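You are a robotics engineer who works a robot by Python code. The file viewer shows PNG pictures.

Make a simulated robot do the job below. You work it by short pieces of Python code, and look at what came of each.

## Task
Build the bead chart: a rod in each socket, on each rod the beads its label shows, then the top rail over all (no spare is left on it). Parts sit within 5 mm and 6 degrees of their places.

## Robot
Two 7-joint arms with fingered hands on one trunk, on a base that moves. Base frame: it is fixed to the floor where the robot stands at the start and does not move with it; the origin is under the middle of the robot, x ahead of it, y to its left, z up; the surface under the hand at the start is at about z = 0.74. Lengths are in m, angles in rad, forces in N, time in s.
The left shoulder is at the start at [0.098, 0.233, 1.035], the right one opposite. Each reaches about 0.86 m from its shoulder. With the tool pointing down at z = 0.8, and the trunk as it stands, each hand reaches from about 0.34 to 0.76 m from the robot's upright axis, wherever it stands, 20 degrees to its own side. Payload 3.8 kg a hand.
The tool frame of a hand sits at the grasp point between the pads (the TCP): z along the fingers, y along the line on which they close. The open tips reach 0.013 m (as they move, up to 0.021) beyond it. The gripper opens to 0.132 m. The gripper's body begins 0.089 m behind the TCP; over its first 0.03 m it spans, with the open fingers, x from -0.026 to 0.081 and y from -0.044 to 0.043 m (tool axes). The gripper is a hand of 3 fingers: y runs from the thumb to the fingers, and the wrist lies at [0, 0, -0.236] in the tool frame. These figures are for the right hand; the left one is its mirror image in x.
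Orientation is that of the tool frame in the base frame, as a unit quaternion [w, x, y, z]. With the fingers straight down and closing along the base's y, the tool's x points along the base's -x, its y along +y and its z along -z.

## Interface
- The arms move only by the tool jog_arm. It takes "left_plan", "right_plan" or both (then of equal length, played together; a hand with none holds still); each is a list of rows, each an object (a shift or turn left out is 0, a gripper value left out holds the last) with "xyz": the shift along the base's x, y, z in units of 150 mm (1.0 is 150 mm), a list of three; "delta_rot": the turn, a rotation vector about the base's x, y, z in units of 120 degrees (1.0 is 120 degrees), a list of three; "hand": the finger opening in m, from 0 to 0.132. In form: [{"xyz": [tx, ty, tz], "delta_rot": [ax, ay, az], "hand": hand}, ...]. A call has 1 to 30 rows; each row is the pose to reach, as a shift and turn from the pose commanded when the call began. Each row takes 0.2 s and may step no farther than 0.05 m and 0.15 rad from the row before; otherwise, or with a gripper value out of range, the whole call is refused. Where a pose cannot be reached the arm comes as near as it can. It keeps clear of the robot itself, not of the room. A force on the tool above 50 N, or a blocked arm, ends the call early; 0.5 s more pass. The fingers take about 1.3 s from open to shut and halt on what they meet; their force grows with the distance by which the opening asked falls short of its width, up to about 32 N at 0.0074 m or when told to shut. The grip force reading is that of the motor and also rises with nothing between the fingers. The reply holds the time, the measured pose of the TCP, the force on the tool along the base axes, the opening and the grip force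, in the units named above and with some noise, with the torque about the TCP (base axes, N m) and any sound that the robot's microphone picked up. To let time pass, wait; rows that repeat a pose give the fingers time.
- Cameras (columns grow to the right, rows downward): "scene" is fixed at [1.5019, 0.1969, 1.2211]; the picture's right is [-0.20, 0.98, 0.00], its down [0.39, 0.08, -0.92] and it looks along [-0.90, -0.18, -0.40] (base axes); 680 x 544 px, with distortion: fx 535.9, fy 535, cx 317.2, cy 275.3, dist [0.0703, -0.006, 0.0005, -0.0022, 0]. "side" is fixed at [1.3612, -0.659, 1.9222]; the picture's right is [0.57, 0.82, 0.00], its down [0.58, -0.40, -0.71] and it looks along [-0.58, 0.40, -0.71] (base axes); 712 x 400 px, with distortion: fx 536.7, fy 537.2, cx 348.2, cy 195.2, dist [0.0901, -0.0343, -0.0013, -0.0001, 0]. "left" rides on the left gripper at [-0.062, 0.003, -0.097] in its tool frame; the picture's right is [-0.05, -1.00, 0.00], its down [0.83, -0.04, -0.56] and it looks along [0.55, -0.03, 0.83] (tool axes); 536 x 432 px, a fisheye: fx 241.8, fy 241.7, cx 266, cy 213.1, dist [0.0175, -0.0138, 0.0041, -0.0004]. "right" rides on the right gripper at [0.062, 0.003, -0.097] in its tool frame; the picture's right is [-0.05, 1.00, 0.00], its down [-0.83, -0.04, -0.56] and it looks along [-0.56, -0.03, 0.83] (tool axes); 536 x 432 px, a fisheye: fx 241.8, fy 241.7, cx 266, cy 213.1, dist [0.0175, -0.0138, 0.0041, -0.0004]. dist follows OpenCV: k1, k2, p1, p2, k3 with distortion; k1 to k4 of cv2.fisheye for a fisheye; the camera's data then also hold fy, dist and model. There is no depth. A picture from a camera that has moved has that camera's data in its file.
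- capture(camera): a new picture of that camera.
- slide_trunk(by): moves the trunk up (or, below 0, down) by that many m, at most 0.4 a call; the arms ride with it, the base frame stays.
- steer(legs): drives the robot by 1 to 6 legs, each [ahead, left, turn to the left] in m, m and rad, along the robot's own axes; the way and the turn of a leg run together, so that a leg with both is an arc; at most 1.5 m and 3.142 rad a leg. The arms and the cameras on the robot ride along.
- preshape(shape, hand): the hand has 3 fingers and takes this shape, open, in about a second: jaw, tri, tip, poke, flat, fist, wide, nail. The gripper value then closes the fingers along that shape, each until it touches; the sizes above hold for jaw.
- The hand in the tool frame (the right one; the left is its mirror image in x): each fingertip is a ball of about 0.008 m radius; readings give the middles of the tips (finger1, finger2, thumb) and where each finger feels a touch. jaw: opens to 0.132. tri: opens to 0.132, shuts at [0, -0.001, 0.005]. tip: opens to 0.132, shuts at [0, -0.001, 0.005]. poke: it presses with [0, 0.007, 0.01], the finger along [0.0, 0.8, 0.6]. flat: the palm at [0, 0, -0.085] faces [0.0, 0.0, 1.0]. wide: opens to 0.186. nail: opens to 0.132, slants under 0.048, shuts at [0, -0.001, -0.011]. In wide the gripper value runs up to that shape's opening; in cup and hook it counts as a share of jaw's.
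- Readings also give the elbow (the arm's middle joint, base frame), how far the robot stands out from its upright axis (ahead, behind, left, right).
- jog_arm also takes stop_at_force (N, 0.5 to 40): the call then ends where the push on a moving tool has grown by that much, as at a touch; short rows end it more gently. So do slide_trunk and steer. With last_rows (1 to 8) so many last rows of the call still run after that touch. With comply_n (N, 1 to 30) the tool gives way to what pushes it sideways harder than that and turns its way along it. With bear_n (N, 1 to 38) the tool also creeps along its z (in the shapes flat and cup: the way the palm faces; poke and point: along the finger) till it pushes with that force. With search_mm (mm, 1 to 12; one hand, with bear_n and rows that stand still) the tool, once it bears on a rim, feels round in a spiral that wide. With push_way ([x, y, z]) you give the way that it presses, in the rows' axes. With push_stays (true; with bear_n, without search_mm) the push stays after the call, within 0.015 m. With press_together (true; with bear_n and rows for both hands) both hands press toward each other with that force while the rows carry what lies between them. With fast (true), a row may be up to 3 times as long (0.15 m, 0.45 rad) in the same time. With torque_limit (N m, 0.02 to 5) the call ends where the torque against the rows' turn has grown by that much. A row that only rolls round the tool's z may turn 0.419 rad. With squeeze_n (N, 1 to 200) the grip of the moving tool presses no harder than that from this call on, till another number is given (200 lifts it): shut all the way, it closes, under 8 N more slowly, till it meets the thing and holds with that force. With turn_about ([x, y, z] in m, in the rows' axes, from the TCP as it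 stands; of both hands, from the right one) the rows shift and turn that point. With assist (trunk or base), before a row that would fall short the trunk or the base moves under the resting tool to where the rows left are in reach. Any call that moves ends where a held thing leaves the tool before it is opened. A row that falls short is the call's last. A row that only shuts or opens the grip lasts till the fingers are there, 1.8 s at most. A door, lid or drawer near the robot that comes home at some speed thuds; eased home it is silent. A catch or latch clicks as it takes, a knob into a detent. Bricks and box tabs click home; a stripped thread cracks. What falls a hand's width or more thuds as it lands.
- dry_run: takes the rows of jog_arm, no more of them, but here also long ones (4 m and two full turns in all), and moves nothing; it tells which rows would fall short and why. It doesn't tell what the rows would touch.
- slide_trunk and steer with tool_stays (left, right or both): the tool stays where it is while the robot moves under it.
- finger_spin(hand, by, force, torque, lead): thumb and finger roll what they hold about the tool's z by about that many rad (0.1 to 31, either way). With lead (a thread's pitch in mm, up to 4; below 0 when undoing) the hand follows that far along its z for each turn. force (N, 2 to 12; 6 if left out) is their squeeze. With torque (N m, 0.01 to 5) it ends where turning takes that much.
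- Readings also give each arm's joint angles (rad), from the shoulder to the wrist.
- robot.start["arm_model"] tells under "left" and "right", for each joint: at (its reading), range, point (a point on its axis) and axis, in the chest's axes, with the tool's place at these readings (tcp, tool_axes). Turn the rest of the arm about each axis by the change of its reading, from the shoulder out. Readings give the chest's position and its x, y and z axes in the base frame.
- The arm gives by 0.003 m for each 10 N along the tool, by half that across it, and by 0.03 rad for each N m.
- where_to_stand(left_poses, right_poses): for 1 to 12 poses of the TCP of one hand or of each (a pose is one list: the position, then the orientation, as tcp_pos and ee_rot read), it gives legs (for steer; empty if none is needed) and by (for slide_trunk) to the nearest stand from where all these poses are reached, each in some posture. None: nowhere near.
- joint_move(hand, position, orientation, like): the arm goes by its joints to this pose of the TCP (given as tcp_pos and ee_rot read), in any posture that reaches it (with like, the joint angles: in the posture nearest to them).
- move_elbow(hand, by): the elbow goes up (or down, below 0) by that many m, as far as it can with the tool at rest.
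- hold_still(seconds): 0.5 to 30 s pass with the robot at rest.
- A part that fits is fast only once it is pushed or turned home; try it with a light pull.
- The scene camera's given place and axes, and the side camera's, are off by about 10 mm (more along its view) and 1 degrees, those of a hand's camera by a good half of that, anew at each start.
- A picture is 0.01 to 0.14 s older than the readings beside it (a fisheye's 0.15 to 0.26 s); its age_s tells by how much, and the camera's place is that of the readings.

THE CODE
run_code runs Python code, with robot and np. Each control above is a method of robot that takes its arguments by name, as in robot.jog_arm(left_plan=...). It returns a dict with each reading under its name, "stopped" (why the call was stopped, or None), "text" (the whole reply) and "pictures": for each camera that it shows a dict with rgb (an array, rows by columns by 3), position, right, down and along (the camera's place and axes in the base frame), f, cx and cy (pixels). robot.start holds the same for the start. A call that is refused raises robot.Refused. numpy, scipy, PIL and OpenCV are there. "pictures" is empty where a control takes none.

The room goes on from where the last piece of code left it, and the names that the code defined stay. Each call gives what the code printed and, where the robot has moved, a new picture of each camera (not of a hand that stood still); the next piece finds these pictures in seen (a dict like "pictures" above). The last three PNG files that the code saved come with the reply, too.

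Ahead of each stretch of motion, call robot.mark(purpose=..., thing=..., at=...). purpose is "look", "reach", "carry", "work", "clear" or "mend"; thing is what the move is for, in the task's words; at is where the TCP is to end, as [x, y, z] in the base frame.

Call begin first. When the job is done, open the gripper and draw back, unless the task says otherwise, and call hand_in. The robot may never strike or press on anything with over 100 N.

Request:
begin()

```text
The code runs in /workdir/runs/start0.
t: 0.0
left_tcp_pos: [0.4928, 0.2491, 1.0485]
left_ee_rot: [0.0, 0.001, 1.0, 0.0]
left_wrist_force: [-0.1, -0.2, -1.2]
left_wrist_torque: [0.03, 0.0, 0.0]
left_grip_width: 0.1319
left_grip_force: 0.1
left_shape: jaw
left_fingertips: [[-0.0112, 0.0734, 0.0051], [0.0117, 0.0738, 0.0044], [0.0001, -0.0747, 0.0043]]
left_joint angles: [2.314, 1.342, -1.108, 1.635, -1.19, 2.011, -0.635]
left_elbow: [0.3134, 0.447, 1.1473]
right_tcp_pos: [0.4062, -0.17, 0.9745]
right_ee_rot: [0.002, 0.0, 1.0, 0.0]
right_wrist_force: [0.1, -0.2, -0.4]
right_wrist_torque: [0.0, 0.0, -0.04]
right_grip_width: 0.1318
right_grip_force: 0.1
right_shape: jaw
right_fingertips: [[0.0116, 0.074, 0.0054], [-0.0124, 0.074, 0.0052], [-0.0005, -0.0742, 0.0035]]
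right_joint angles: [1.965, 1.183, -0.705, 2.089, 1.967, -2.011, -0.098]
right_elbow: [0.351, -0.4281, 1.0758]
trunk travel left (down, up): [-0.325, 0.157]
robot x, y, heading: [0.0018, -0.0019, -0.004]
stands out: [0.581, 0.283, 0.517, 0.504]
chest position: [0.0503, -0.0005, 1.0251]
chest axes: [[0.8578, 0.0, -0.514], [0.0, 1.0, 0.0], [0.514, 0.0, 0.8578]]
at 0 s; pictures: scene, right, left, side
```

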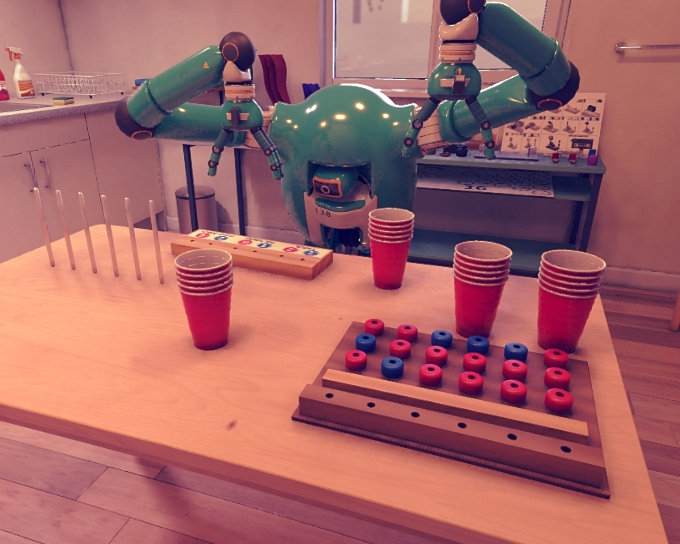

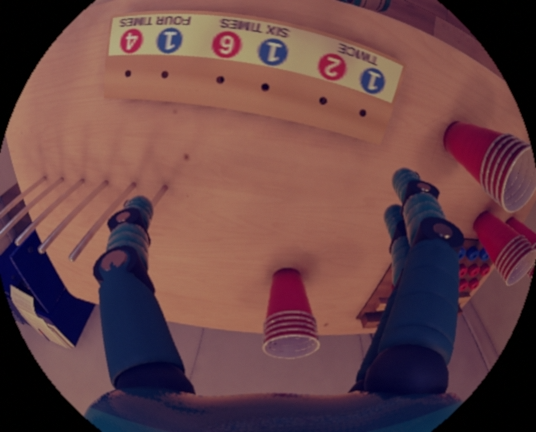

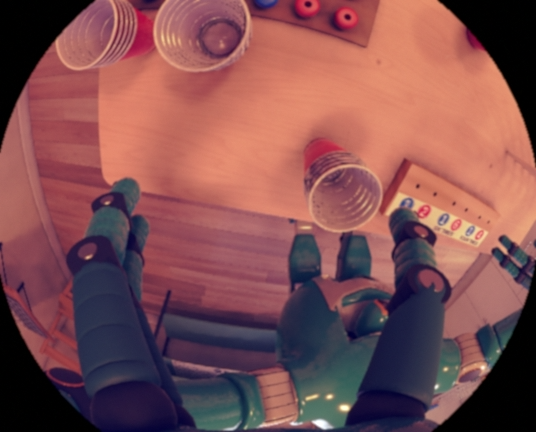

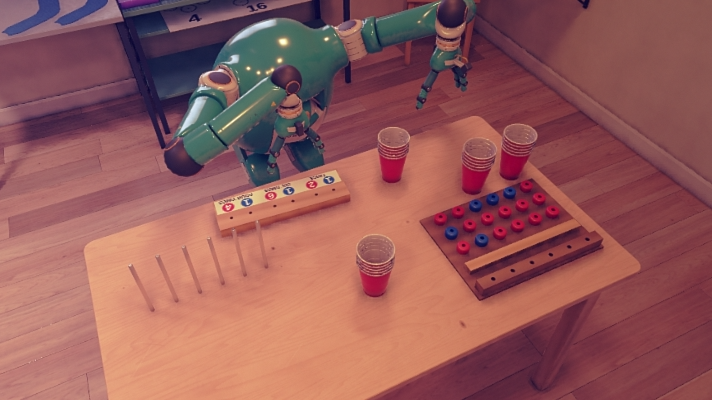

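```python
import numpy as np, cv2
from PIL import Image
S=robot.start
print(S.keys())
P=S['pictures']
for k,v in P.items():
    print(k,{a:(b if a!='rgb' else b.shape) for a,b in v.items()})
print(S['arm_model'])
def crop(img,x0,y0,x1,y1,s,name):
    im=cv2.resize(img[y0:y1,x0:x1],None,fx=s,fy=s,interpolation=cv2.INTER_CUBIC)
    Image.fromarray(im).save(name)
crop(P['scene']['rgb'],280,300,630,510,4,'a.png')
crop(P['scene']['rgb'],20,170,350,300,4,'b.png')
crop(P['right']['rgb'],80,0,420,170,4,'c.png')
```

```text
dict_keys(['stopped', 'text', 't', 'left_tcp_pos', 'left_ee_rot', 'left_wrist_force', 'left_wrist_torque', 'left_grip_width', 'left_grip_force', 'left_shape', 'left_fingertips', 'left_joint angles', 'left_elbow', 'right_tcp_pos', 'right_ee_rot', 'right_wrist_force', 'right_wrist_torque', 'right_grip_width', 'right_grip_force', 'right_shape', 'right_fingertips', 'right_joint angles', 'right_elbow', 'trunk travel left (down, up)', 'robot x, y, heading', 'stands out', 'chest position', 'chest axes', 'pictures', 'arm_model'])
scene {'position': array([1.5019, 0.1969, 1.2211]), 'right': array([-0.1965,  0.9805,  0.    ]), 'down': array([ 0.3928,  0.0787, -0.9162]), 'along': array([-0.8984, -0.1801, -0.4006]), 'f': 535.9, 'cx': 317.2, 'cy': 275.3, 'fy': 535.0, 'dist': array([ 0.0703, -0.006 ,  0.0005, -0.0022,  0.    ]), 'model': 'radial', 'age_s': 0.027, 'rgb': (544, 680, 3)}
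right {'position': array([ 0.3429, -0.1659,  1.0732]), 'right': array([ 0.0531,  0.9986, -0.0013]), 'down': array([ 0.8295, -0.0434,  0.5569]), 'along': array([ 0.5561, -0.0307, -0.8306]), 'f': 241.8, 'cx': 266.0, 'cy': 213.1, 'fy': 241.7, 'dist': array([ 0.0175, -0.0138,  0.0041, -0.0004]), 'model': 'fisheye', 'age_s': 0.163, 'rgb': (432, 536, 3)}
left {'position': array([0.5556, 0.252 , 1.1445]), 'right': array([ 0.0508, -0.9987,  0.001 ]), 'down': array([-0.8308, -0.0418,  0.5549]), 'along': array([-0.5542, -0.029 , -0.8319]), 'f': 241.8, 'cx': 266.0, 'cy': 213.1, 'fy': 241.7, 'dist': array([ 0.0175, -0.0138,  0.0041, -0.0004]), 'model': 'fisheye', 'age_s': 0.222, 'rgb': (432, 536, 3)}
side {'position': array([ 1.3612, -0.659 ,  1.9222]), 'right': array([0.5687, 0.8226, 0.    ]), 'down': array([ 0.5808, -0.4016, -0.7081]), 'along': array([-0.5824,  0.4027, -0.7061]), 'f': 536.7, 'cx': 348.2, 'cy': 195.2, 'fy': 537.2, 'dist': array([ 0.0901, -0.0343, -0.0013, -0.0001,  0.    ]), 'model': 'radial', 'age_s': 0.019, 'rgb': (400, 712, 3)}
{'left': {'at': [2.31448, 1.34146, -1.10811, 1.63537, -1.19014, 2.00992, -0.63478], 'range': [[-1.15192, 2.96706], [-0.40143, 2.56563], [-2.56563, 2.56563], [0.03491, 2.51327], [-2.86234, 2.86234], [-2.00713, 2.00713], [-3.00197, 3.00197]], 'point': [[0.02, 0.1739, 0.0], [0.035, 0.2328, 0.0327], [0.071, 0.3028, 0.0889], [0.1627, 0.4459, 0.2403], [0.1972, 0.3966, 0.3198], [0.2461, 0.2491, 0.4495], [0.2744, 0.2491, 0.4024]], 'axis': [[0.0, -0.9553, -0.2955], [-0.677, -0.2175, 0.7031], [-0.3716, -0.7236, -0.5816], [0.8894, -0.0978, -0.4466], [-0.2418, 0.7285, -0.641], [0.6907, 0.5932, 0.4137], [-0.5141, 0.0004, 0.8577]], 'slides': [False, False, False, False, False, False, False], 'tcp': [0.3676, 0.249, 0.2468], 'tool_axes': [[-0.8577, -0.0003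, -0.5141], [0.0, 1.0, -0.0005], [0.5141, -0.0004, -0.8577]]}, 'right': {'at': [1.96611, 1.18281, -0.70459, 2.08881, 1.96681, -2.0101, -0.09774], 'range': [[-1.15192, 2.96706], [-0.40143, 2.56563], [-2.56563, 2.56563], [0.03491, 2.51327], [-2.86234, 2.86234], [-2.00713, 2.00713], [-3.00197, 3.00197]], 'point': [[0.02, -0.1739, 0.0], [0.0388, -0.2346, 0.027], [0.0955, -0.299, 0.0717], [0.2327, -0.4298, 0.1976], [0.2366, -0.3514, 0.2592], [0.2075, -0.1691, 0.342], [0.2359, -0.1691, 0.2949]], 'axis': [[0.0, -0.9553, 0.2955], [0.385, -0.2727, -0.8817], [0.586, -0.6658, 0.4619], [-0.7926, -0.3525, 0.4975], [-0.1438, 0.901, 0.4093], [0.8524, -0.0973, 0.5137], [0.5161, -0.0005, -0.8565]], 'slides': [False, False, False, False, False, False, False], 'tcp': [0.3295, -0.1692, 0.1396], 'tool_axes': [[-0.8565, -0.0002, -0.5161], [0.0001, 1.0, -0.0006], [0.5161, -0.0005, -0.8565]]}}
at 0 s; pictures: a.png, b.png, c.png
```

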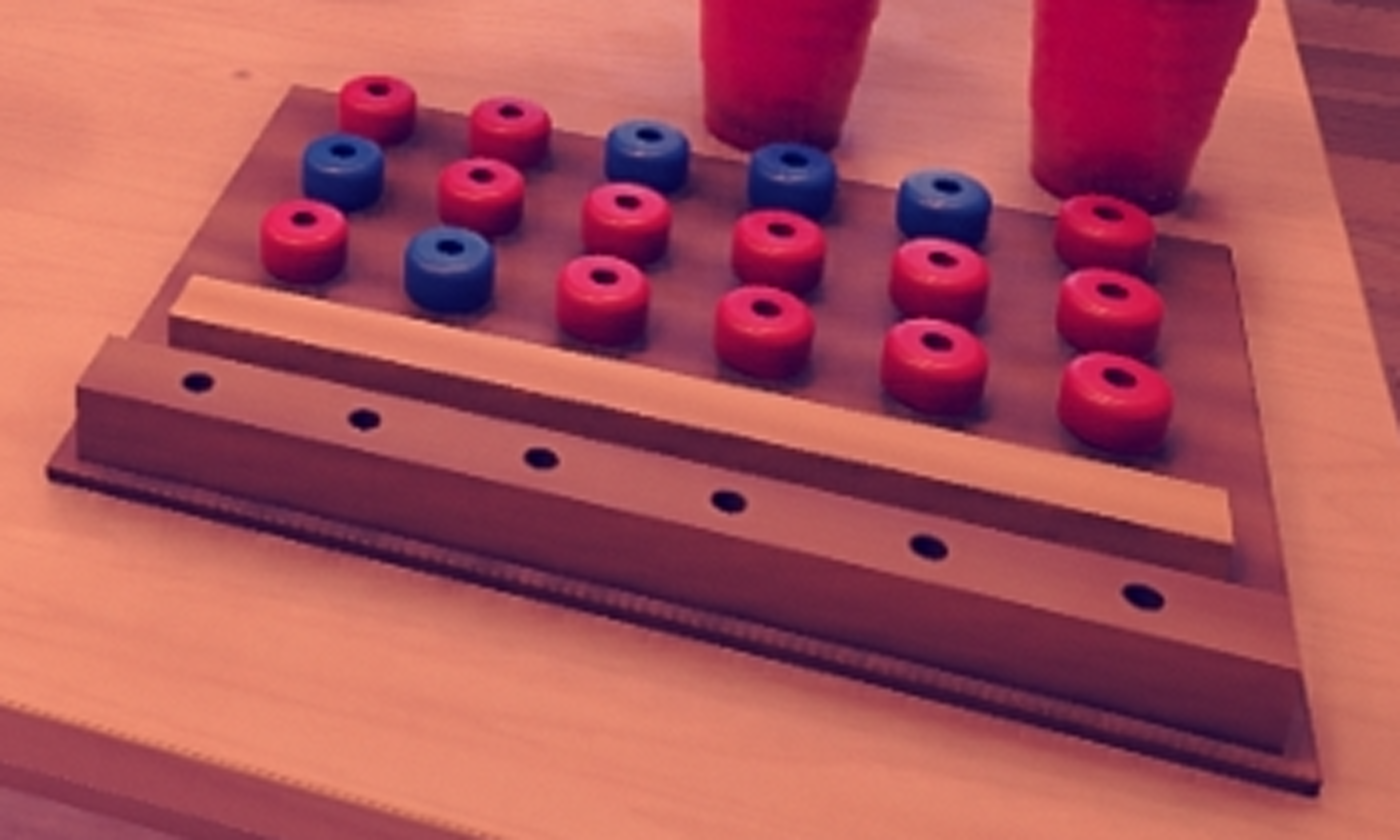

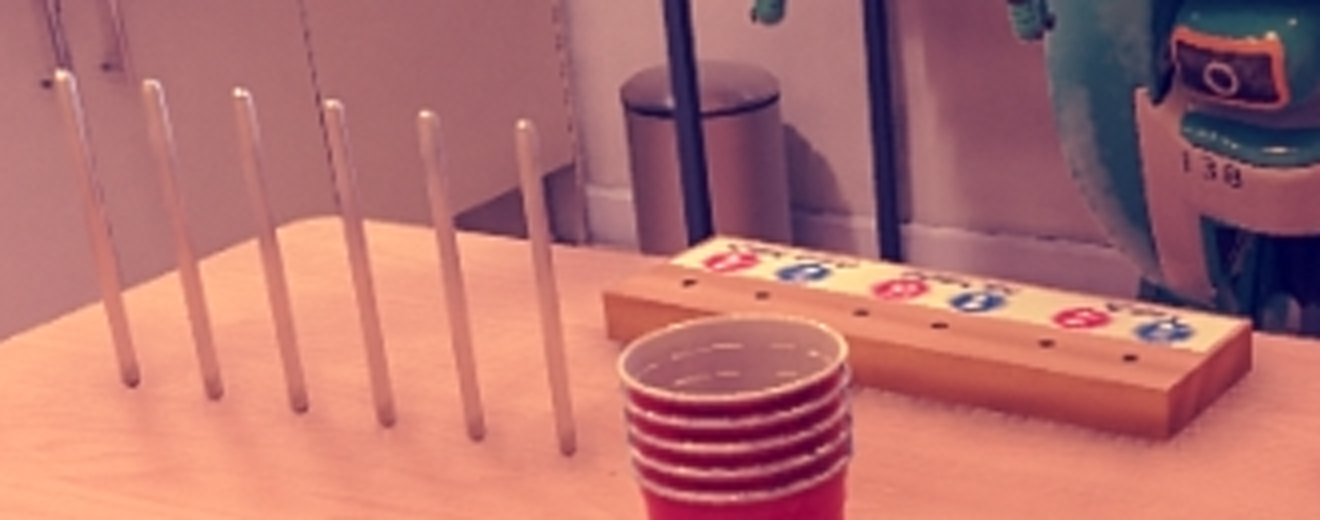

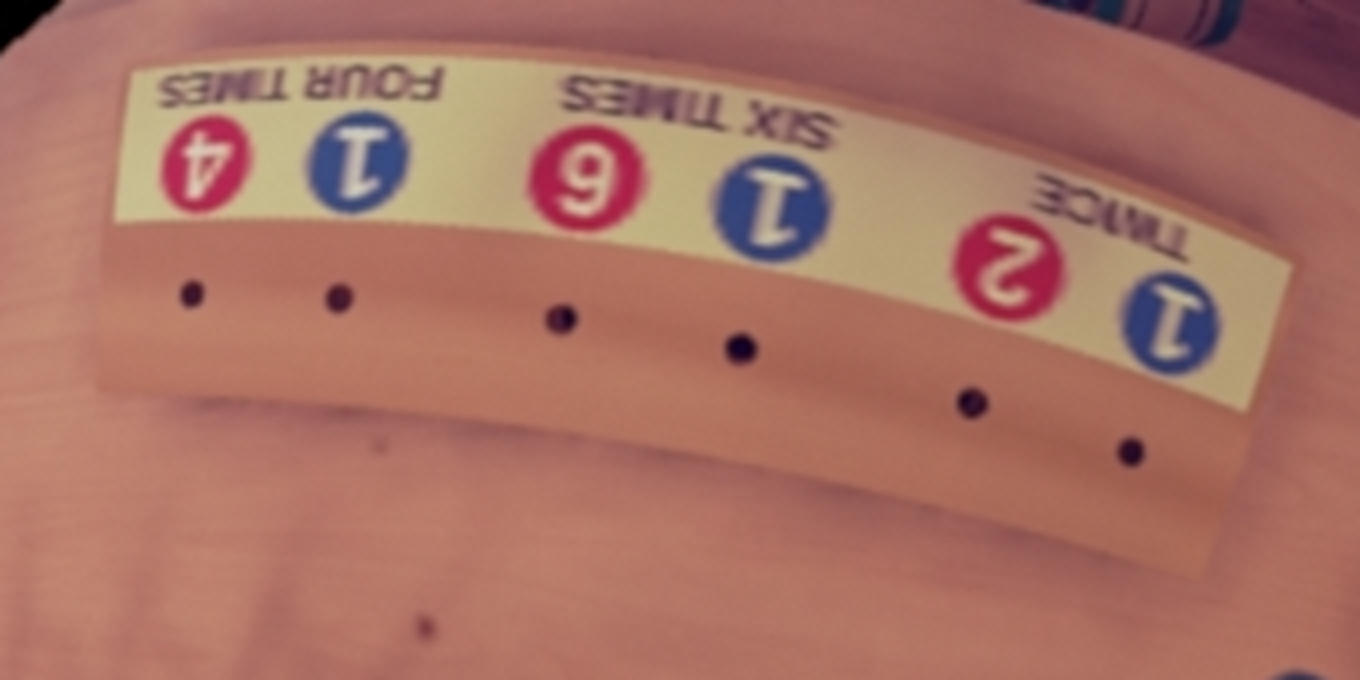

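```python
crop(P['side']['rgb'],110,160,370,330,5,'a.png')
crop(P['side']['rgb'],405,160,620,310,6,'b.png')
crop(P['right']['rgb'],0,130,220,290,6,'c.png')
def ray(c,uv):
    uv=np.array(uv,float).reshape(-1,1,2)
    K=np.array([[c['f'],0,c['cx']],[0,c['fy'],c['cy']],[0,0,1]])
    if c['model']=='fisheye':
        xd=(uv[:,0,0]-c['cx'])/c['f']; yd=(uv[:,0,1]-c['cy'])/c['fy']
        td=np.hypot(xd,yd); k=c['dist']; t=td.copy()
        for _ in range(20):
            f=t*(1+k[0]*t**2+k[1]*t**4+k[2]*t**6+k[3]*t**8)-td
            df=1+3*k[0]*t**2+5*k[1]*t**4+7*k[2]*t**6+9*k[3]*t**8
            t=t-f/df
        s=np.sin(t)/np.maximum(td,1e-9)
        d=np.stack([xd*s,yd*s,np.cos(t)],1)
    else:
        n=cv2.undistortPoints(uv,K,np.array(c['dist']))[:,0]
        d=np.c_[n,np.ones(len(n))]
    R=np.stack([c['right'],c['down'],c['along']],1)
    d=d@R.T
    return d/np.linalg.norm(d,axis=1,keepdims=True)
def proj(c,X):
    X=np.array(X,float).reshape(-1,3)
    R=np.stack([c['right'],c['down'],c['along']],1)
    p=(X-c['position'])@R
    k=c['dist']
    if c['model']=='fisheye':
        r=np.hypot(p[:,0],p[:,1]); t=np.arctan2(r,p[:,2])
        td=t*(1+k[0]*t**2+k[1]*t**4+k[2]*t**6+k[3]*t**8)
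        x=p[:,0]/np.maximum(r,1e-12)*td; y=p[:,1]/np.maximum(r,1e-12)*td
    else:
        a=p[:,0]/p[:,2]; b=p[:,1]/p[:,2]; r2=a*a+b*b
        f=1+k[0]*r2+k[1]*r2**2+k[4]*r2**3
        x=a*f+2*k[2]*a*b+k[3]*(r2+2*a*a); y=b*f+k[2]*(r2+2*b*b)+2*k[3]*a*b
    return np.stack([x*c['f']+c['cx'],y*c['fy']+c['cy']],1)
def onz(c,uv,z):
    d=ray(c,uv); t=(z-c['position'][2])/d[:,2]
    return c['position']+d*t[:,None]
def tri(obs):
    A=np.zeros((3,3));b=np.zeros(3)
    for c,uv in obs:
        d=ray(c,uv)[0]; M=np.eye(3)-np.outer(d,d); A+=M;b+=M@c['position']
    X=np.linalg.solve(A,b)
    return X,[np.round(proj(c,X)[0]-uv,1) for c,uv in obs]
np.set_printoptions(precision=4,suppress=True,linewidth=150)
```

```text
at 0 s; pictures: a.png, b.png, c.png
```

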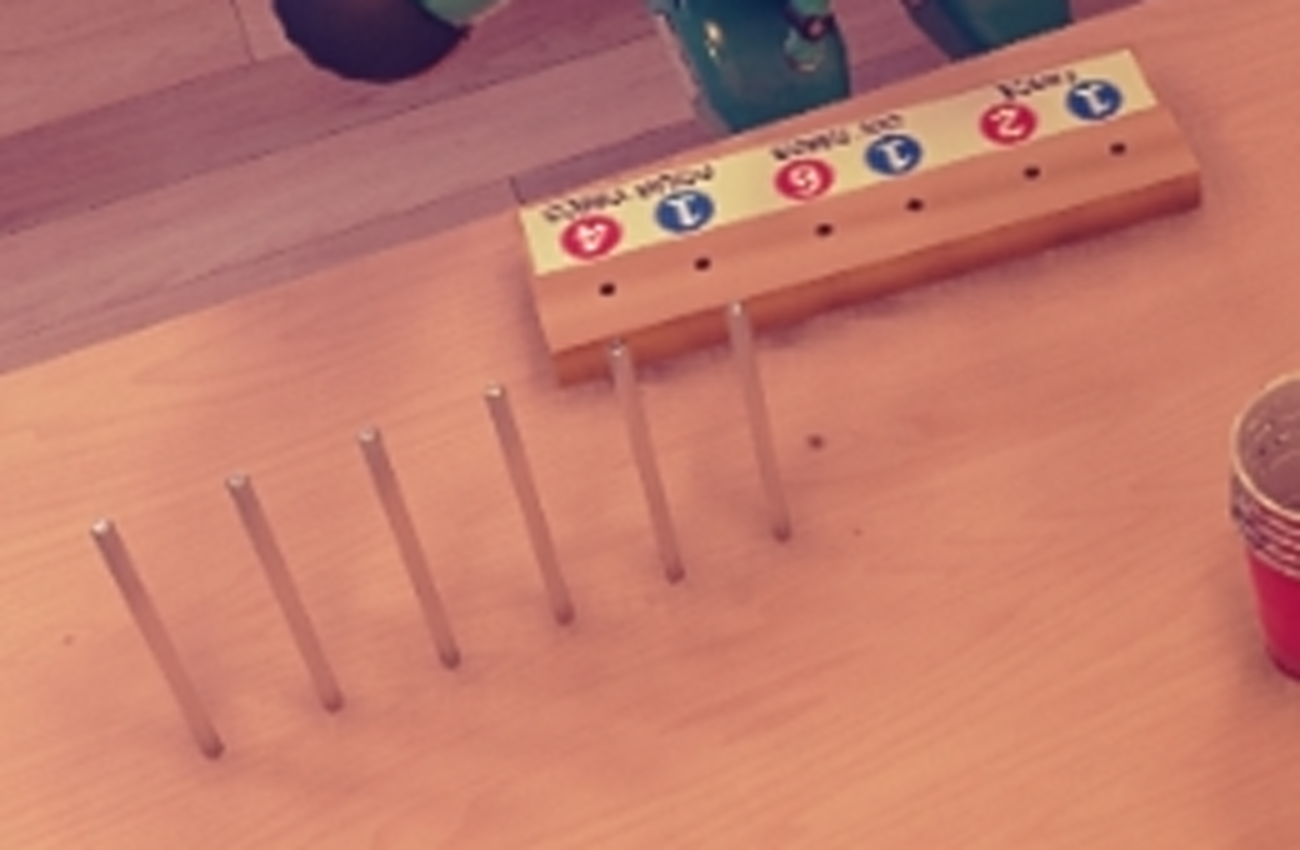

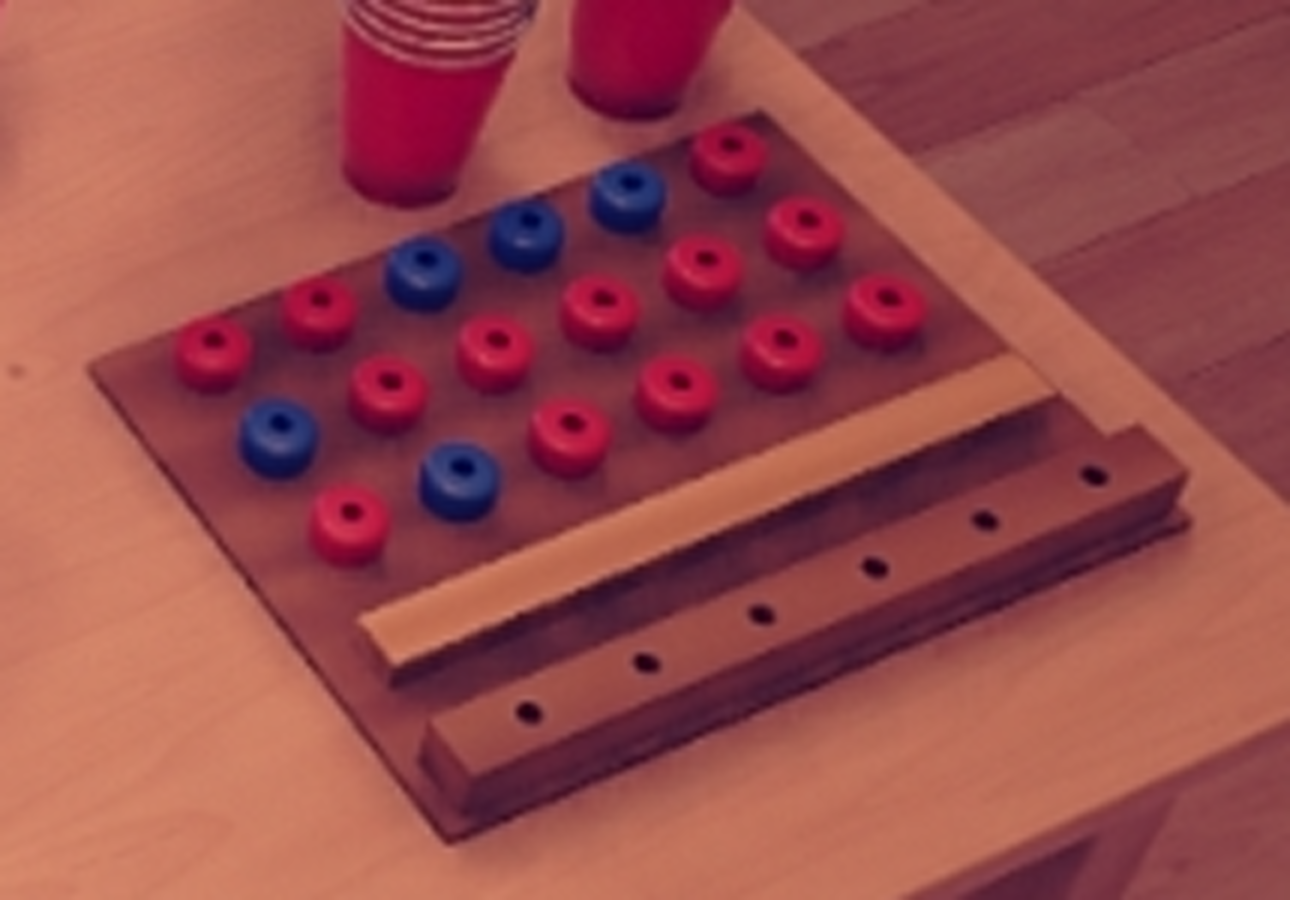

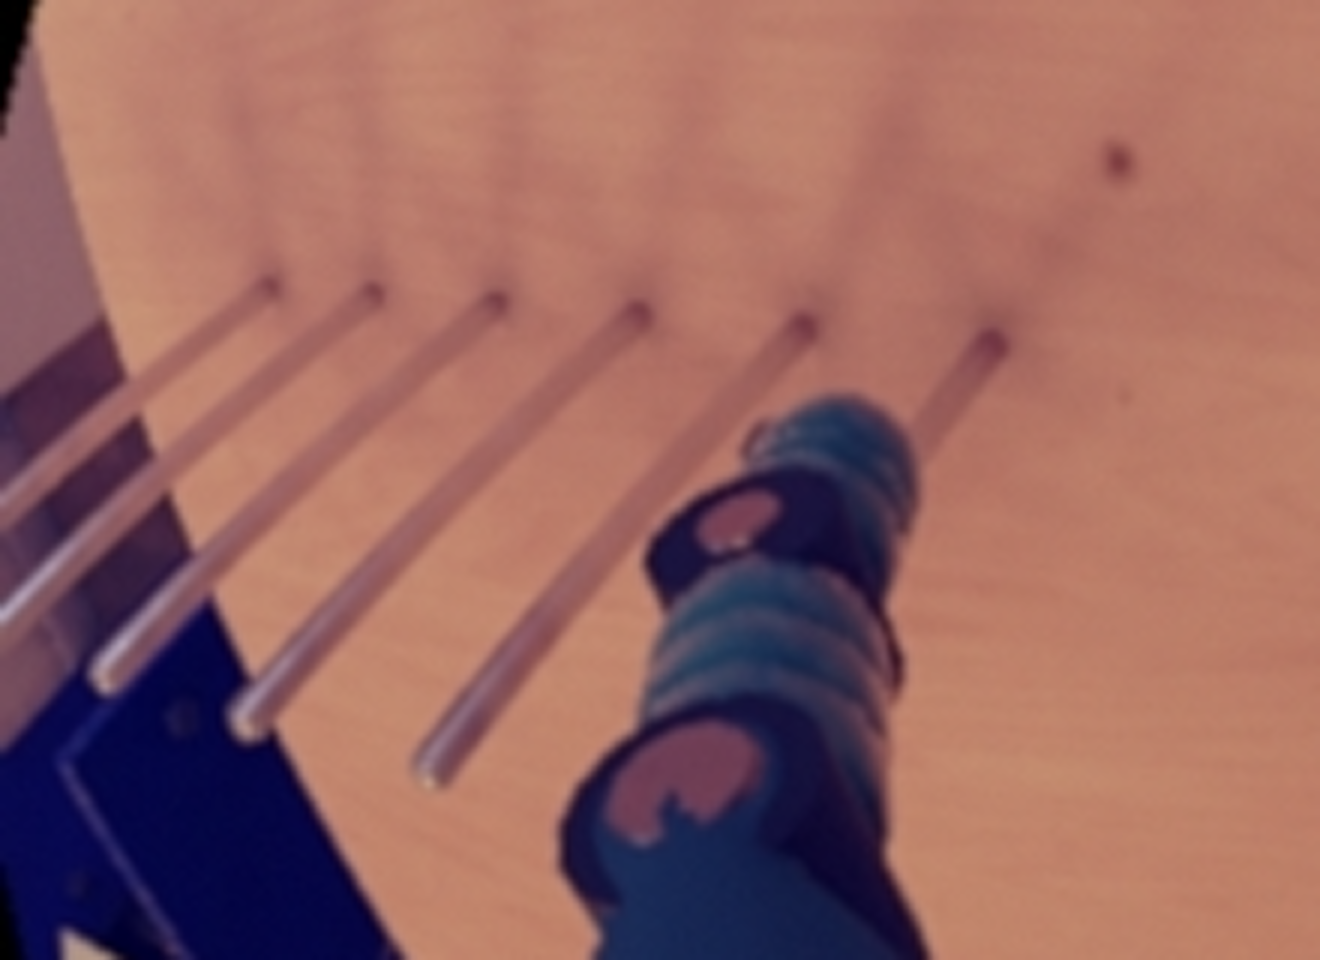

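```python
def uncrop(pts,x0,y0,s): 
    return (np.array(pts,float)+0.5)/s-0.5+[x0,y0]
def darkc(img,uv,r=4,ch=0,frac=0.5):
    g=img[...,ch].astype(float) if ch is not None else img.astype(float).mean(2)
    u,v=uv
    for _ in range(3):
        x0,y0=int(round(u)),int(round(v))
        R=int(np.ceil(r))
        ys,xs=np.mgrid[y0-R:y0+R+1,x0-R:x0+R+1]
        w=g[ys,xs]; m=np.hypot(xs-u,ys-v)<=r
        bg=np.percentile(w[m],80); lo=w[m].min()
        ww=np.clip((bg-(bg-lo)*0.25)-w,0,None)*m
        u=(ww*xs).sum()/ww.sum(); v=(ww*ys).sum()/ww.sum()
    return np.array([u,v])
O={}  # name -> {cam:uv}
def add(names,cam,pts,ref=None):
    for n,p in zip(names,pts):
        if ref: p=darkc(P[cam]['rgb'],p,ref)
        O.setdefault(n,{})[cam]=np.array(p)
SN=[f'S{i}' for i in range(6)]
add(SN,'scene',uncrop([(689,283),(762,295),(861,313),(939,325),(1046,343),(1130,357)],20,170,4),3)
add(SN,'right',uncrop([(191,294),(339,298),(561,319),(741,348),(972,402),(1131,452)],80,0,4),6)
add(SN,'side',uncrop([(607,289),(702,264),(824,230),(914,205),(1032,173),(1118,149)],110,160,5),3)
KN=[f'K{i}' for i in range(6)]
add(KN,'scene',uncrop([(197,382),(364,419),(541,458),(728,501),(929,547),(1143,597)],280,300,4),7)
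add(KN,'side',uncrop([(528,712),(646,663),(761,614),(875,567),(985,521),(1094,475)],405,160,6),4)
BN=[f'B{r}{c}' for r in range(3) for c in range(6)]
add(BN,'scene',uncrop([(377,89),(510,111),(648,135),(794,159),(947,186),(1108,213),(343,150),(481,175),(627,202),(780,230),(941,259),(1113,290),(302,218),(450,247),(604,277),(766,308),(937,342),(1119,377)],280,300,4),4)
add(BN,'side',uncrop([(213,340),(320,299),(425,259),(528,220),(631,182),(730,145),(280,423),(390,381),(497,340),(603,299),(706,258),(807,219),(351,512),(462,467),(572,424),(679,381),(784,339),(888,298)],405,160,6),3)
RT=[f'RT{i}' for i in range(6)]; RB=[f'RB{i}' for i in range(6)]
add(RT,'scene',uncrop([(64,72),(152,82),(241,91),(334,102),(428,112),(525,122)],20,170,4))
add(RB,'scene',uncrop([(132,385),(215,397),(300,410),(387,425),(477,438),(569,453)],20,170,4))
add(RT,'side',uncrop([(102,526),(236,480),(368,434),(494,390),(618,347),(737,306)],110,160,5))
add(RB,'side',uncrop([(214,752),(335,707),(452,663),(566,620),(676,577),(782,536)],110,160,5))
add(RB,'right',uncrop([(273,286),(377,291),(499,299),(641,310),(807,323),(995,341)],0,130,6))
add(RT[2:5],'right',uncrop([(103,680),(245,725),(428,772)],0,130,6))
for n,o in O.items():
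    X,r=tri([(P[c],uv) for c,uv in o.items()]); print(n,X,r)
crop(P['left']['rgb'],370,140,510,260,8,'a.png')
crop(P['left']['rgb'],230,0,400,70,7,'b.png')
crop(P['right']['rgb'],340,220,510,340,7,'c.png')
```

```text
S0 [ 0.317  -0.3462  0.7743] [array([ 5. , -4.5]), array([-2.7, -0.3]), array([-0.2,  5.9])]
S1 [ 0.3309 -0.293   0.7755] [array([ 5. , -4.9]), array([-2.4, -0.5]), array([-0.3,  5.9])]
S2 [ 0.3487 -0.223   0.7772] [array([ 5.2, -5.4]), array([-2.4, -0.7]), array([-0.4,  6. ])]
S3 [ 0.3623 -0.1705  0.7787] [array([ 5.1, -5.8]), array([-1.5, -0.7]), array([-0.6,  6. ])]
S4 [ 0.3801 -0.1012  0.7802] [array([ 4.9, -6.1]), array([-0.2, -0.8]), array([-0.9,  6.1])]
S5 [ 0.3936 -0.049   0.7809] [array([ 4.9, -6.5]), array([ 0.1, -0.9]), array([-1. ,  6.2])]
K0 [0.9008 0.1034 0.7912] [array([ 7.7, -9.2]), array([-0.6,  6.3])]
K1 [0.911  0.1613 0.7928] [array([ 8.2, -9.8]), array([-0.9,  6.5])]
K2 [0.9214 0.219  0.7948] [array([  8.7, -10.4]), array([-1.1,  6.6])]
K3 [0.9315 0.2767 0.7962] [array([  9.4, -11. ]), array([-1.4,  6.7])]
K4 [0.9411 0.3343 0.7976] [array([ 10.4, -11.7]), array([-1.8,  6.8])]
K5 [0.9511 0.3917 0.7989] [array([ 11.6, -12.2]), array([-2.2,  6.9])]
B00 [0.6568 0.1424 0.7796] [array([ 7., -8.]), array([-1.6,  6.4])]
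B01 [0.6664 0.2007 0.7808] [array([ 7.4, -8.4]), array([-1.8,  6.4])]
B02 [0.6764 0.2594 0.7818] [array([ 7.9, -8.8]), array([-2. ,  6.5])]
B03 [0.6861 0.3177 0.7829] [array([ 8.5, -9.1]), array([-2.3,  6.5])]
B04 [0.6958 0.3764 0.7833] [array([ 9.2, -9.4]), array([-2.5,  6.6])]
B05 [0.705  0.4345 0.7845] [array([10.2, -9.9]), array([-2.9,  6.7])]
B10 [0.7143 0.1332 0.7801] [array([ 7.2, -8.3]), array([-1.4,  6.4])]
B11 [0.725  0.1911 0.7816] [array([ 7.6, -8.6]), array([-1.6,  6.4])]
B12 [0.7346 0.2496 0.7826] [array([ 8.1, -9.1]), array([-1.9,  6.5])]
B13 [0.7447 0.3078 0.7839] [array([ 8.8, -9.5]), array([-2.1,  6.6])]
B14 [0.7537 0.3661 0.7845] [array([ 9.5, -9.9]), array([-2.4,  6.7])]
B15 [0.7631 0.4245 0.7851] [array([ 10.5, -10.3]), array([-2.8,  6.8])]
B20 [0.7721 0.1237 0.7804] [array([ 7.2, -8.4]), array([-1.2,  6.3])]
B21 [0.7819 0.1821 0.7817] [array([ 7.7, -8.9]), array([-1.4,  6.4])]
B22 [0.7918 0.2403 0.783 ] [array([ 8.3, -9.5]), array([-1.7,  6.6])]
B23 [0.8023 0.2981 0.7843] [array([ 8.9, -9.8]), array([-1.9,  6.6])]
B24 [0.8116 0.3562 0.7854] [array([  9.8, -10.4]), array([-2.3,  6.8])]
B25 [0.8211 0.4143 0.7864] [array([ 10.8, -10.8]), array([-2.6,  6.8])]
RT0 [ 0.4519 -0.639   0.9217] [array([ 4.6, -4. ]), array([-1. ,  5.8])]
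RT1 [ 0.4609 -0.5803  0.922 ] [array([ 4.6, -4.2]), array([-1. ,  5.7])]
RT2 [ 0.4735 -0.5196  0.9242] [array([ 4.5, -4.4]), array([-0.3,  6. ]), array([-1. , -0.4])]
RT3 [ 0.4831 -0.4602  0.9249] [array([ 4.6, -4.7]), array([-0.2,  6.1]), array([-1.3, -0.5])]
RT4 [ 0.4924 -0.4006  0.9255] [array([ 5.1, -4.8]), array([-0.5,  6.1]), array([-1.5, -0. ])]
RT5 [ 0.5013 -0.3422  0.927 ] [array([ 5.1, -5.3]), array([-1.2,  6. ])]
RB0 [ 0.455  -0.6359  0.7356] [array([ 5.1, -4. ]), array([-0.8,  5.8]), array([-0.2,  0.2])]
RB1 [ 0.4646 -0.5767  0.7366] [array([ 5.1, -4. ]), array([-0.8,  5.6]), array([-0.3,  0.3])]
RB2 [ 0.4744 -0.5175  0.7377] [array([ 5.1, -4.2]), array([-0.8,  5.5]), array([-0.3,  0.3])]
RB3 [ 0.4845 -0.4582  0.7386] [array([ 5.1, -4.6]), array([-0.9,  5.7]), array([-0.1,  0.3])]
RB4 [ 0.4941 -0.3986  0.7402] [array([ 5.2, -4.8]), array([-0.8,  5.7]), array([-0.3,  0.2])]
RB5 [ 0.504  -0.3395  0.7415] [array([ 5.1, -5.2]), array([-0.6,  5.8]), array([-0.3, -0.1])]
at 0 s; pictures: a.png, b.png, c.png
```

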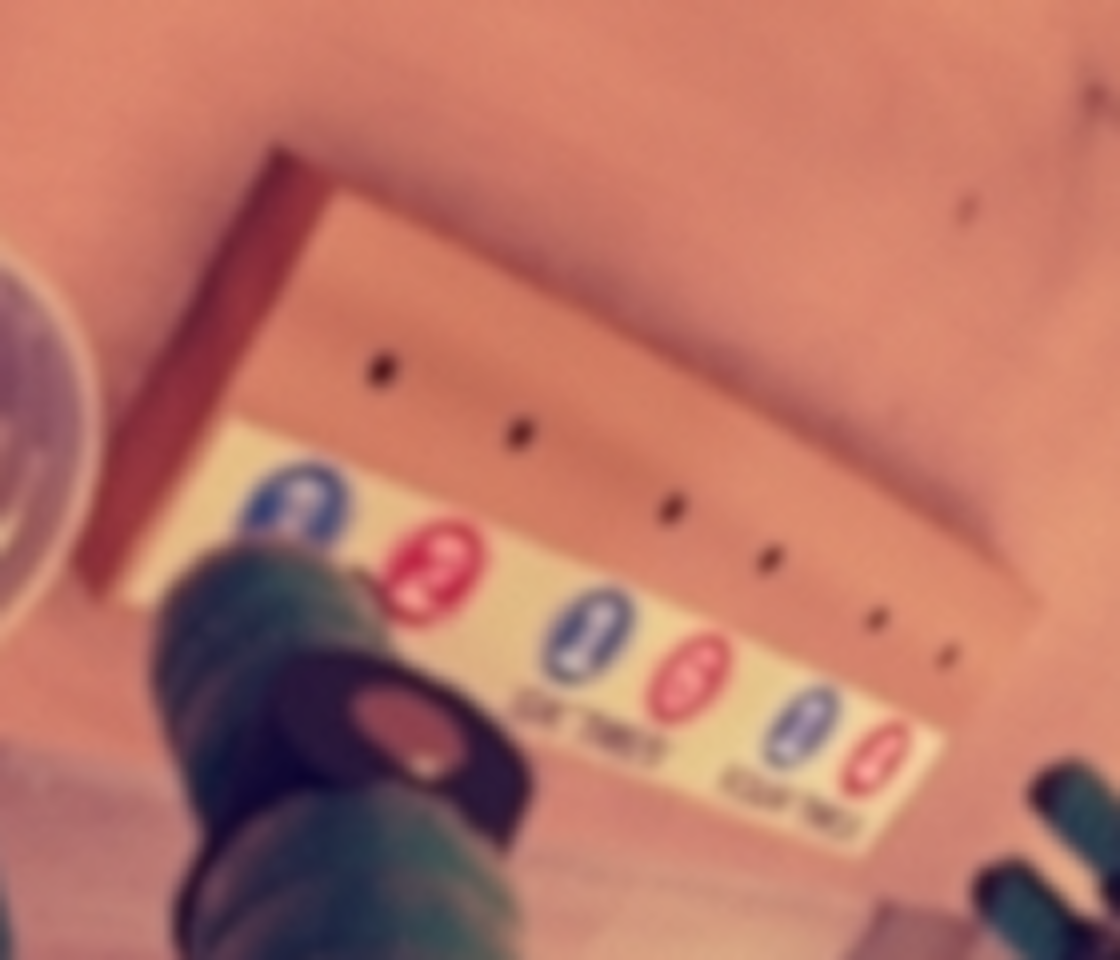

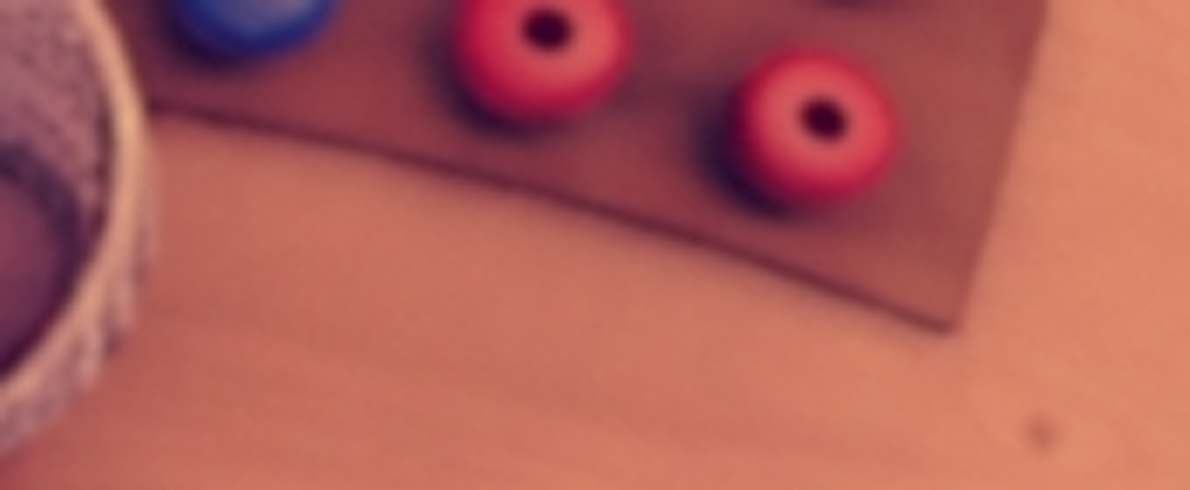

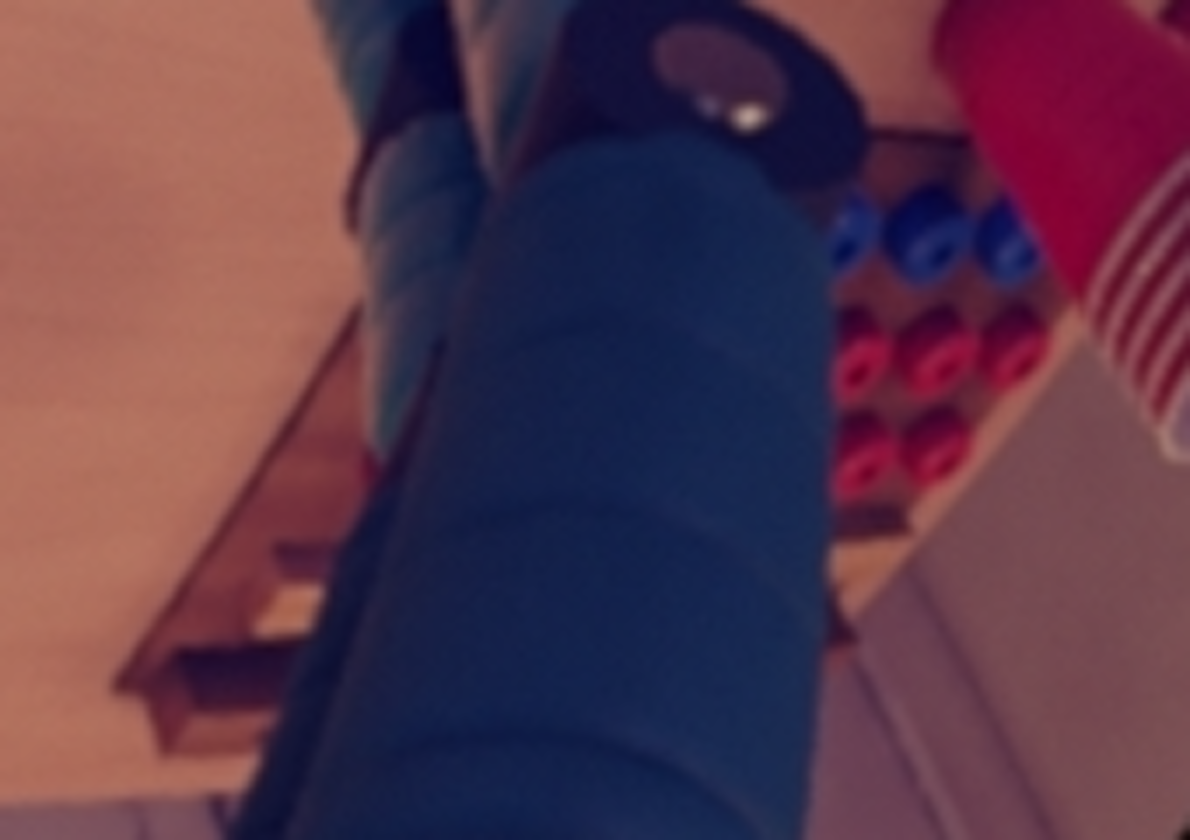

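```python
import time
crop(P['left']['rgb'],160,180,536,432,3.5,'a.png')
crop(P['scene']['rgb'],100,0,600,280,2.8,'b.png')
crop(P['side']['rgb'],140,0,500,210,3.8,'c.png')
print([m for m in dir(robot) if not m.startswith('_')])
```

```text
['Refused', 'start']
at 0 s; pictures: a.png, b.png, c.png
```

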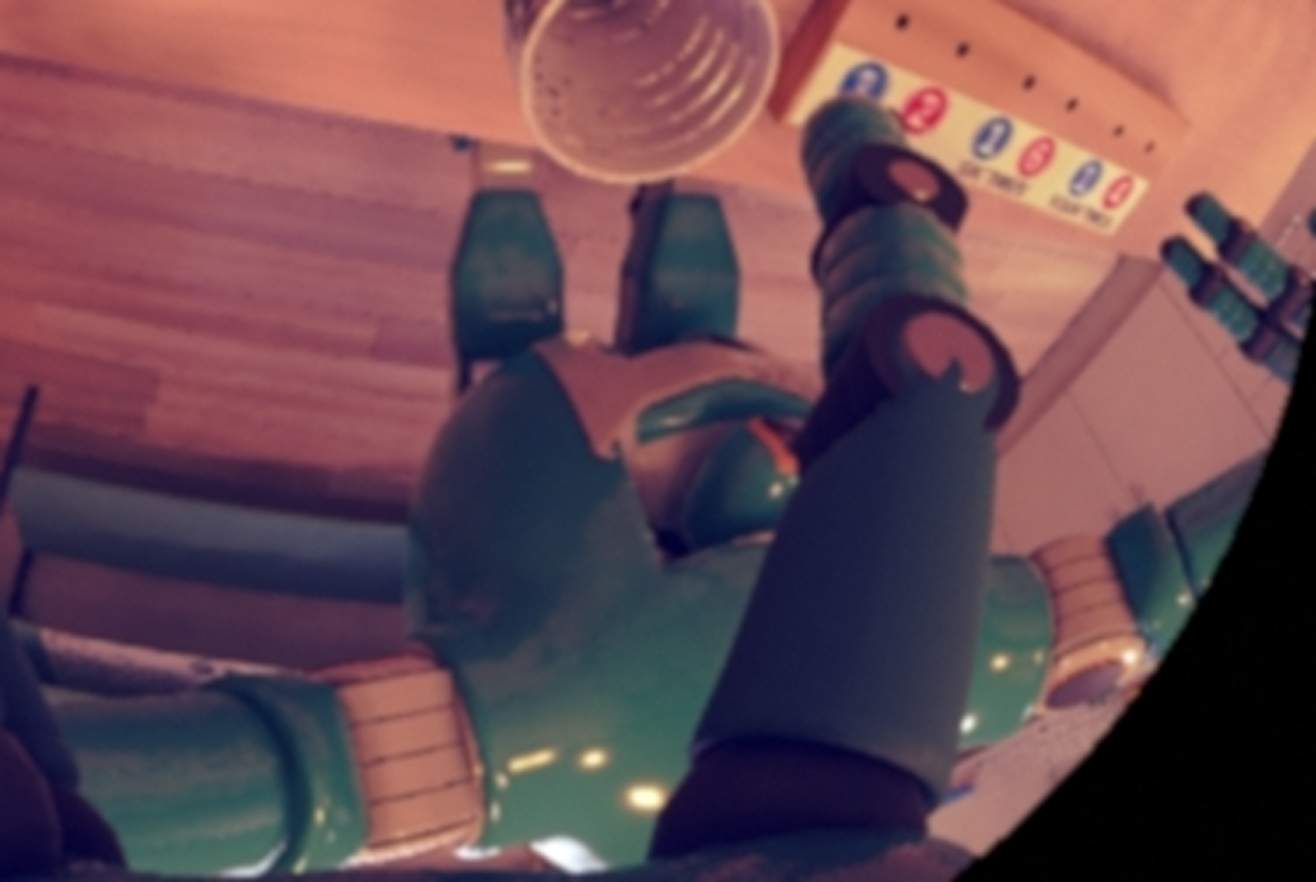

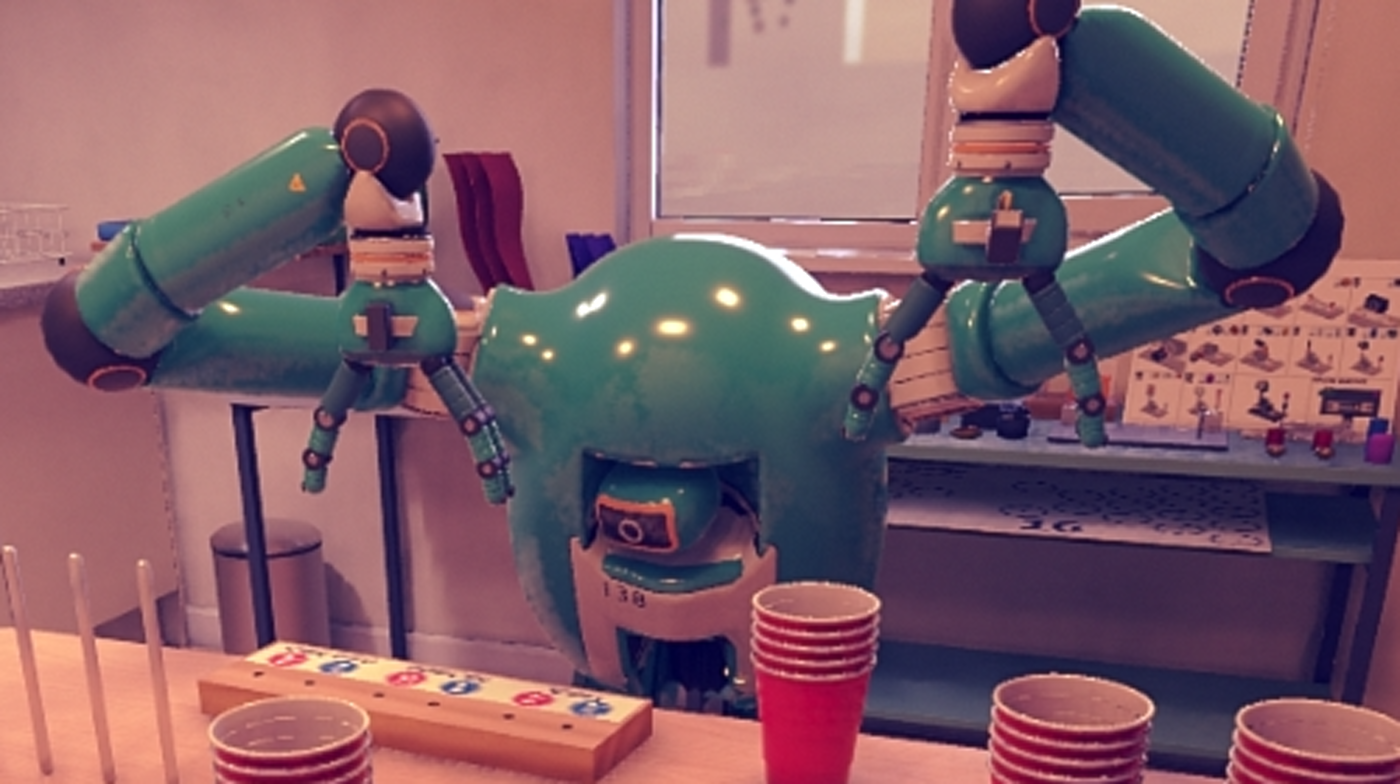

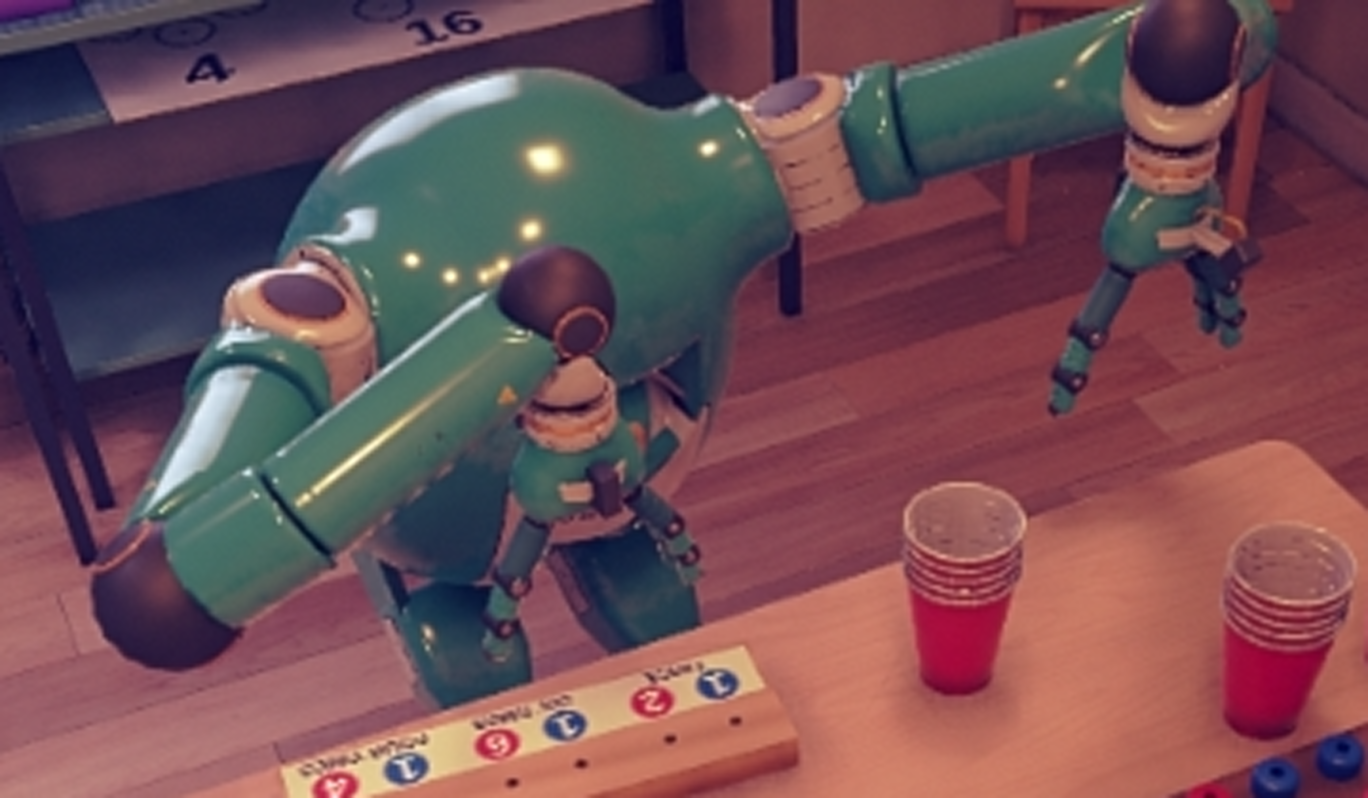

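```python
from scipy.spatial.transform import Rotation as Rot
def cap(cam,n=1):
    ims=[];rs=[]
    for i in range(n):
        r=robot.capture(camera=cam); rs.append(r); ims.append(r['pictures'][cam])
    c=dict(ims[0])
    c['rgb']=np.clip(np.mean([i['rgb'].astype(float) for i in ims],0)+0.5,0,255).astype(np.uint8)
    for k in ['position','right','down','along']:
        c[k]=np.mean([i[k] for i in ims],0)
    c['all']=ims; c['rs']=rs
    return c
c=cap('right',8)
print(c['rs'][0].keys()); print(c['rs'][0]['text'])
for i in c['all']: print(i['position'],i['right'],i['along'],i['age_s'])
for r in c['rs']: print(r.get('right_tcp_pos'),r.get('right_ee_rot'),r.get('t'))
```

```text
dict_keys(['stopped', 'text', 'taken', 'pictures'])
taken
[ 0.3429 -0.1659  1.0732] [ 0.0531  0.9986 -0.0013] [ 0.5561 -0.0307 -0.8306] 0.163
[ 0.3429 -0.1659  1.0732] [ 0.0531  0.9986 -0.0013] [ 0.5561 -0.0307 -0.8306] 0.163
[ 0.3429 -0.1659  1.0732] [ 0.0531  0.9986 -0.0013] [ 0.5561 -0.0307 -0.8306] 0.163
[ 0.3429 -0.1659  1.0732] [ 0.0531  0.9986 -0.0013] [ 0.5561 -0.0307 -0.8306] 0.163
[ 0.3429 -0.1659  1.0732] [ 0.0531  0.9986 -0.0013] [ 0.5561 -0.0307 -0.8306] 0.163
[ 0.3429 -0.1659  1.0732] [ 0.0531  0.9986 -0.0013] [ 0.5561 -0.0307 -0.8306] 0.163
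[ 0.3429 -0.1659  1.0732] [ 0.0531  0.9986 -0.0013] [ 0.5561 -0.0307 -0.8306] 0.163
[ 0.3429 -0.1659  1.0732] [ 0.0531  0.9986 -0.0013] [ 0.5561 -0.0307 -0.8306] 0.163
None None None
None None None
None None None
None None None
None None None
None None None
None None None
None None None
at 0 s; pictures: none, as the robot has not moved
```

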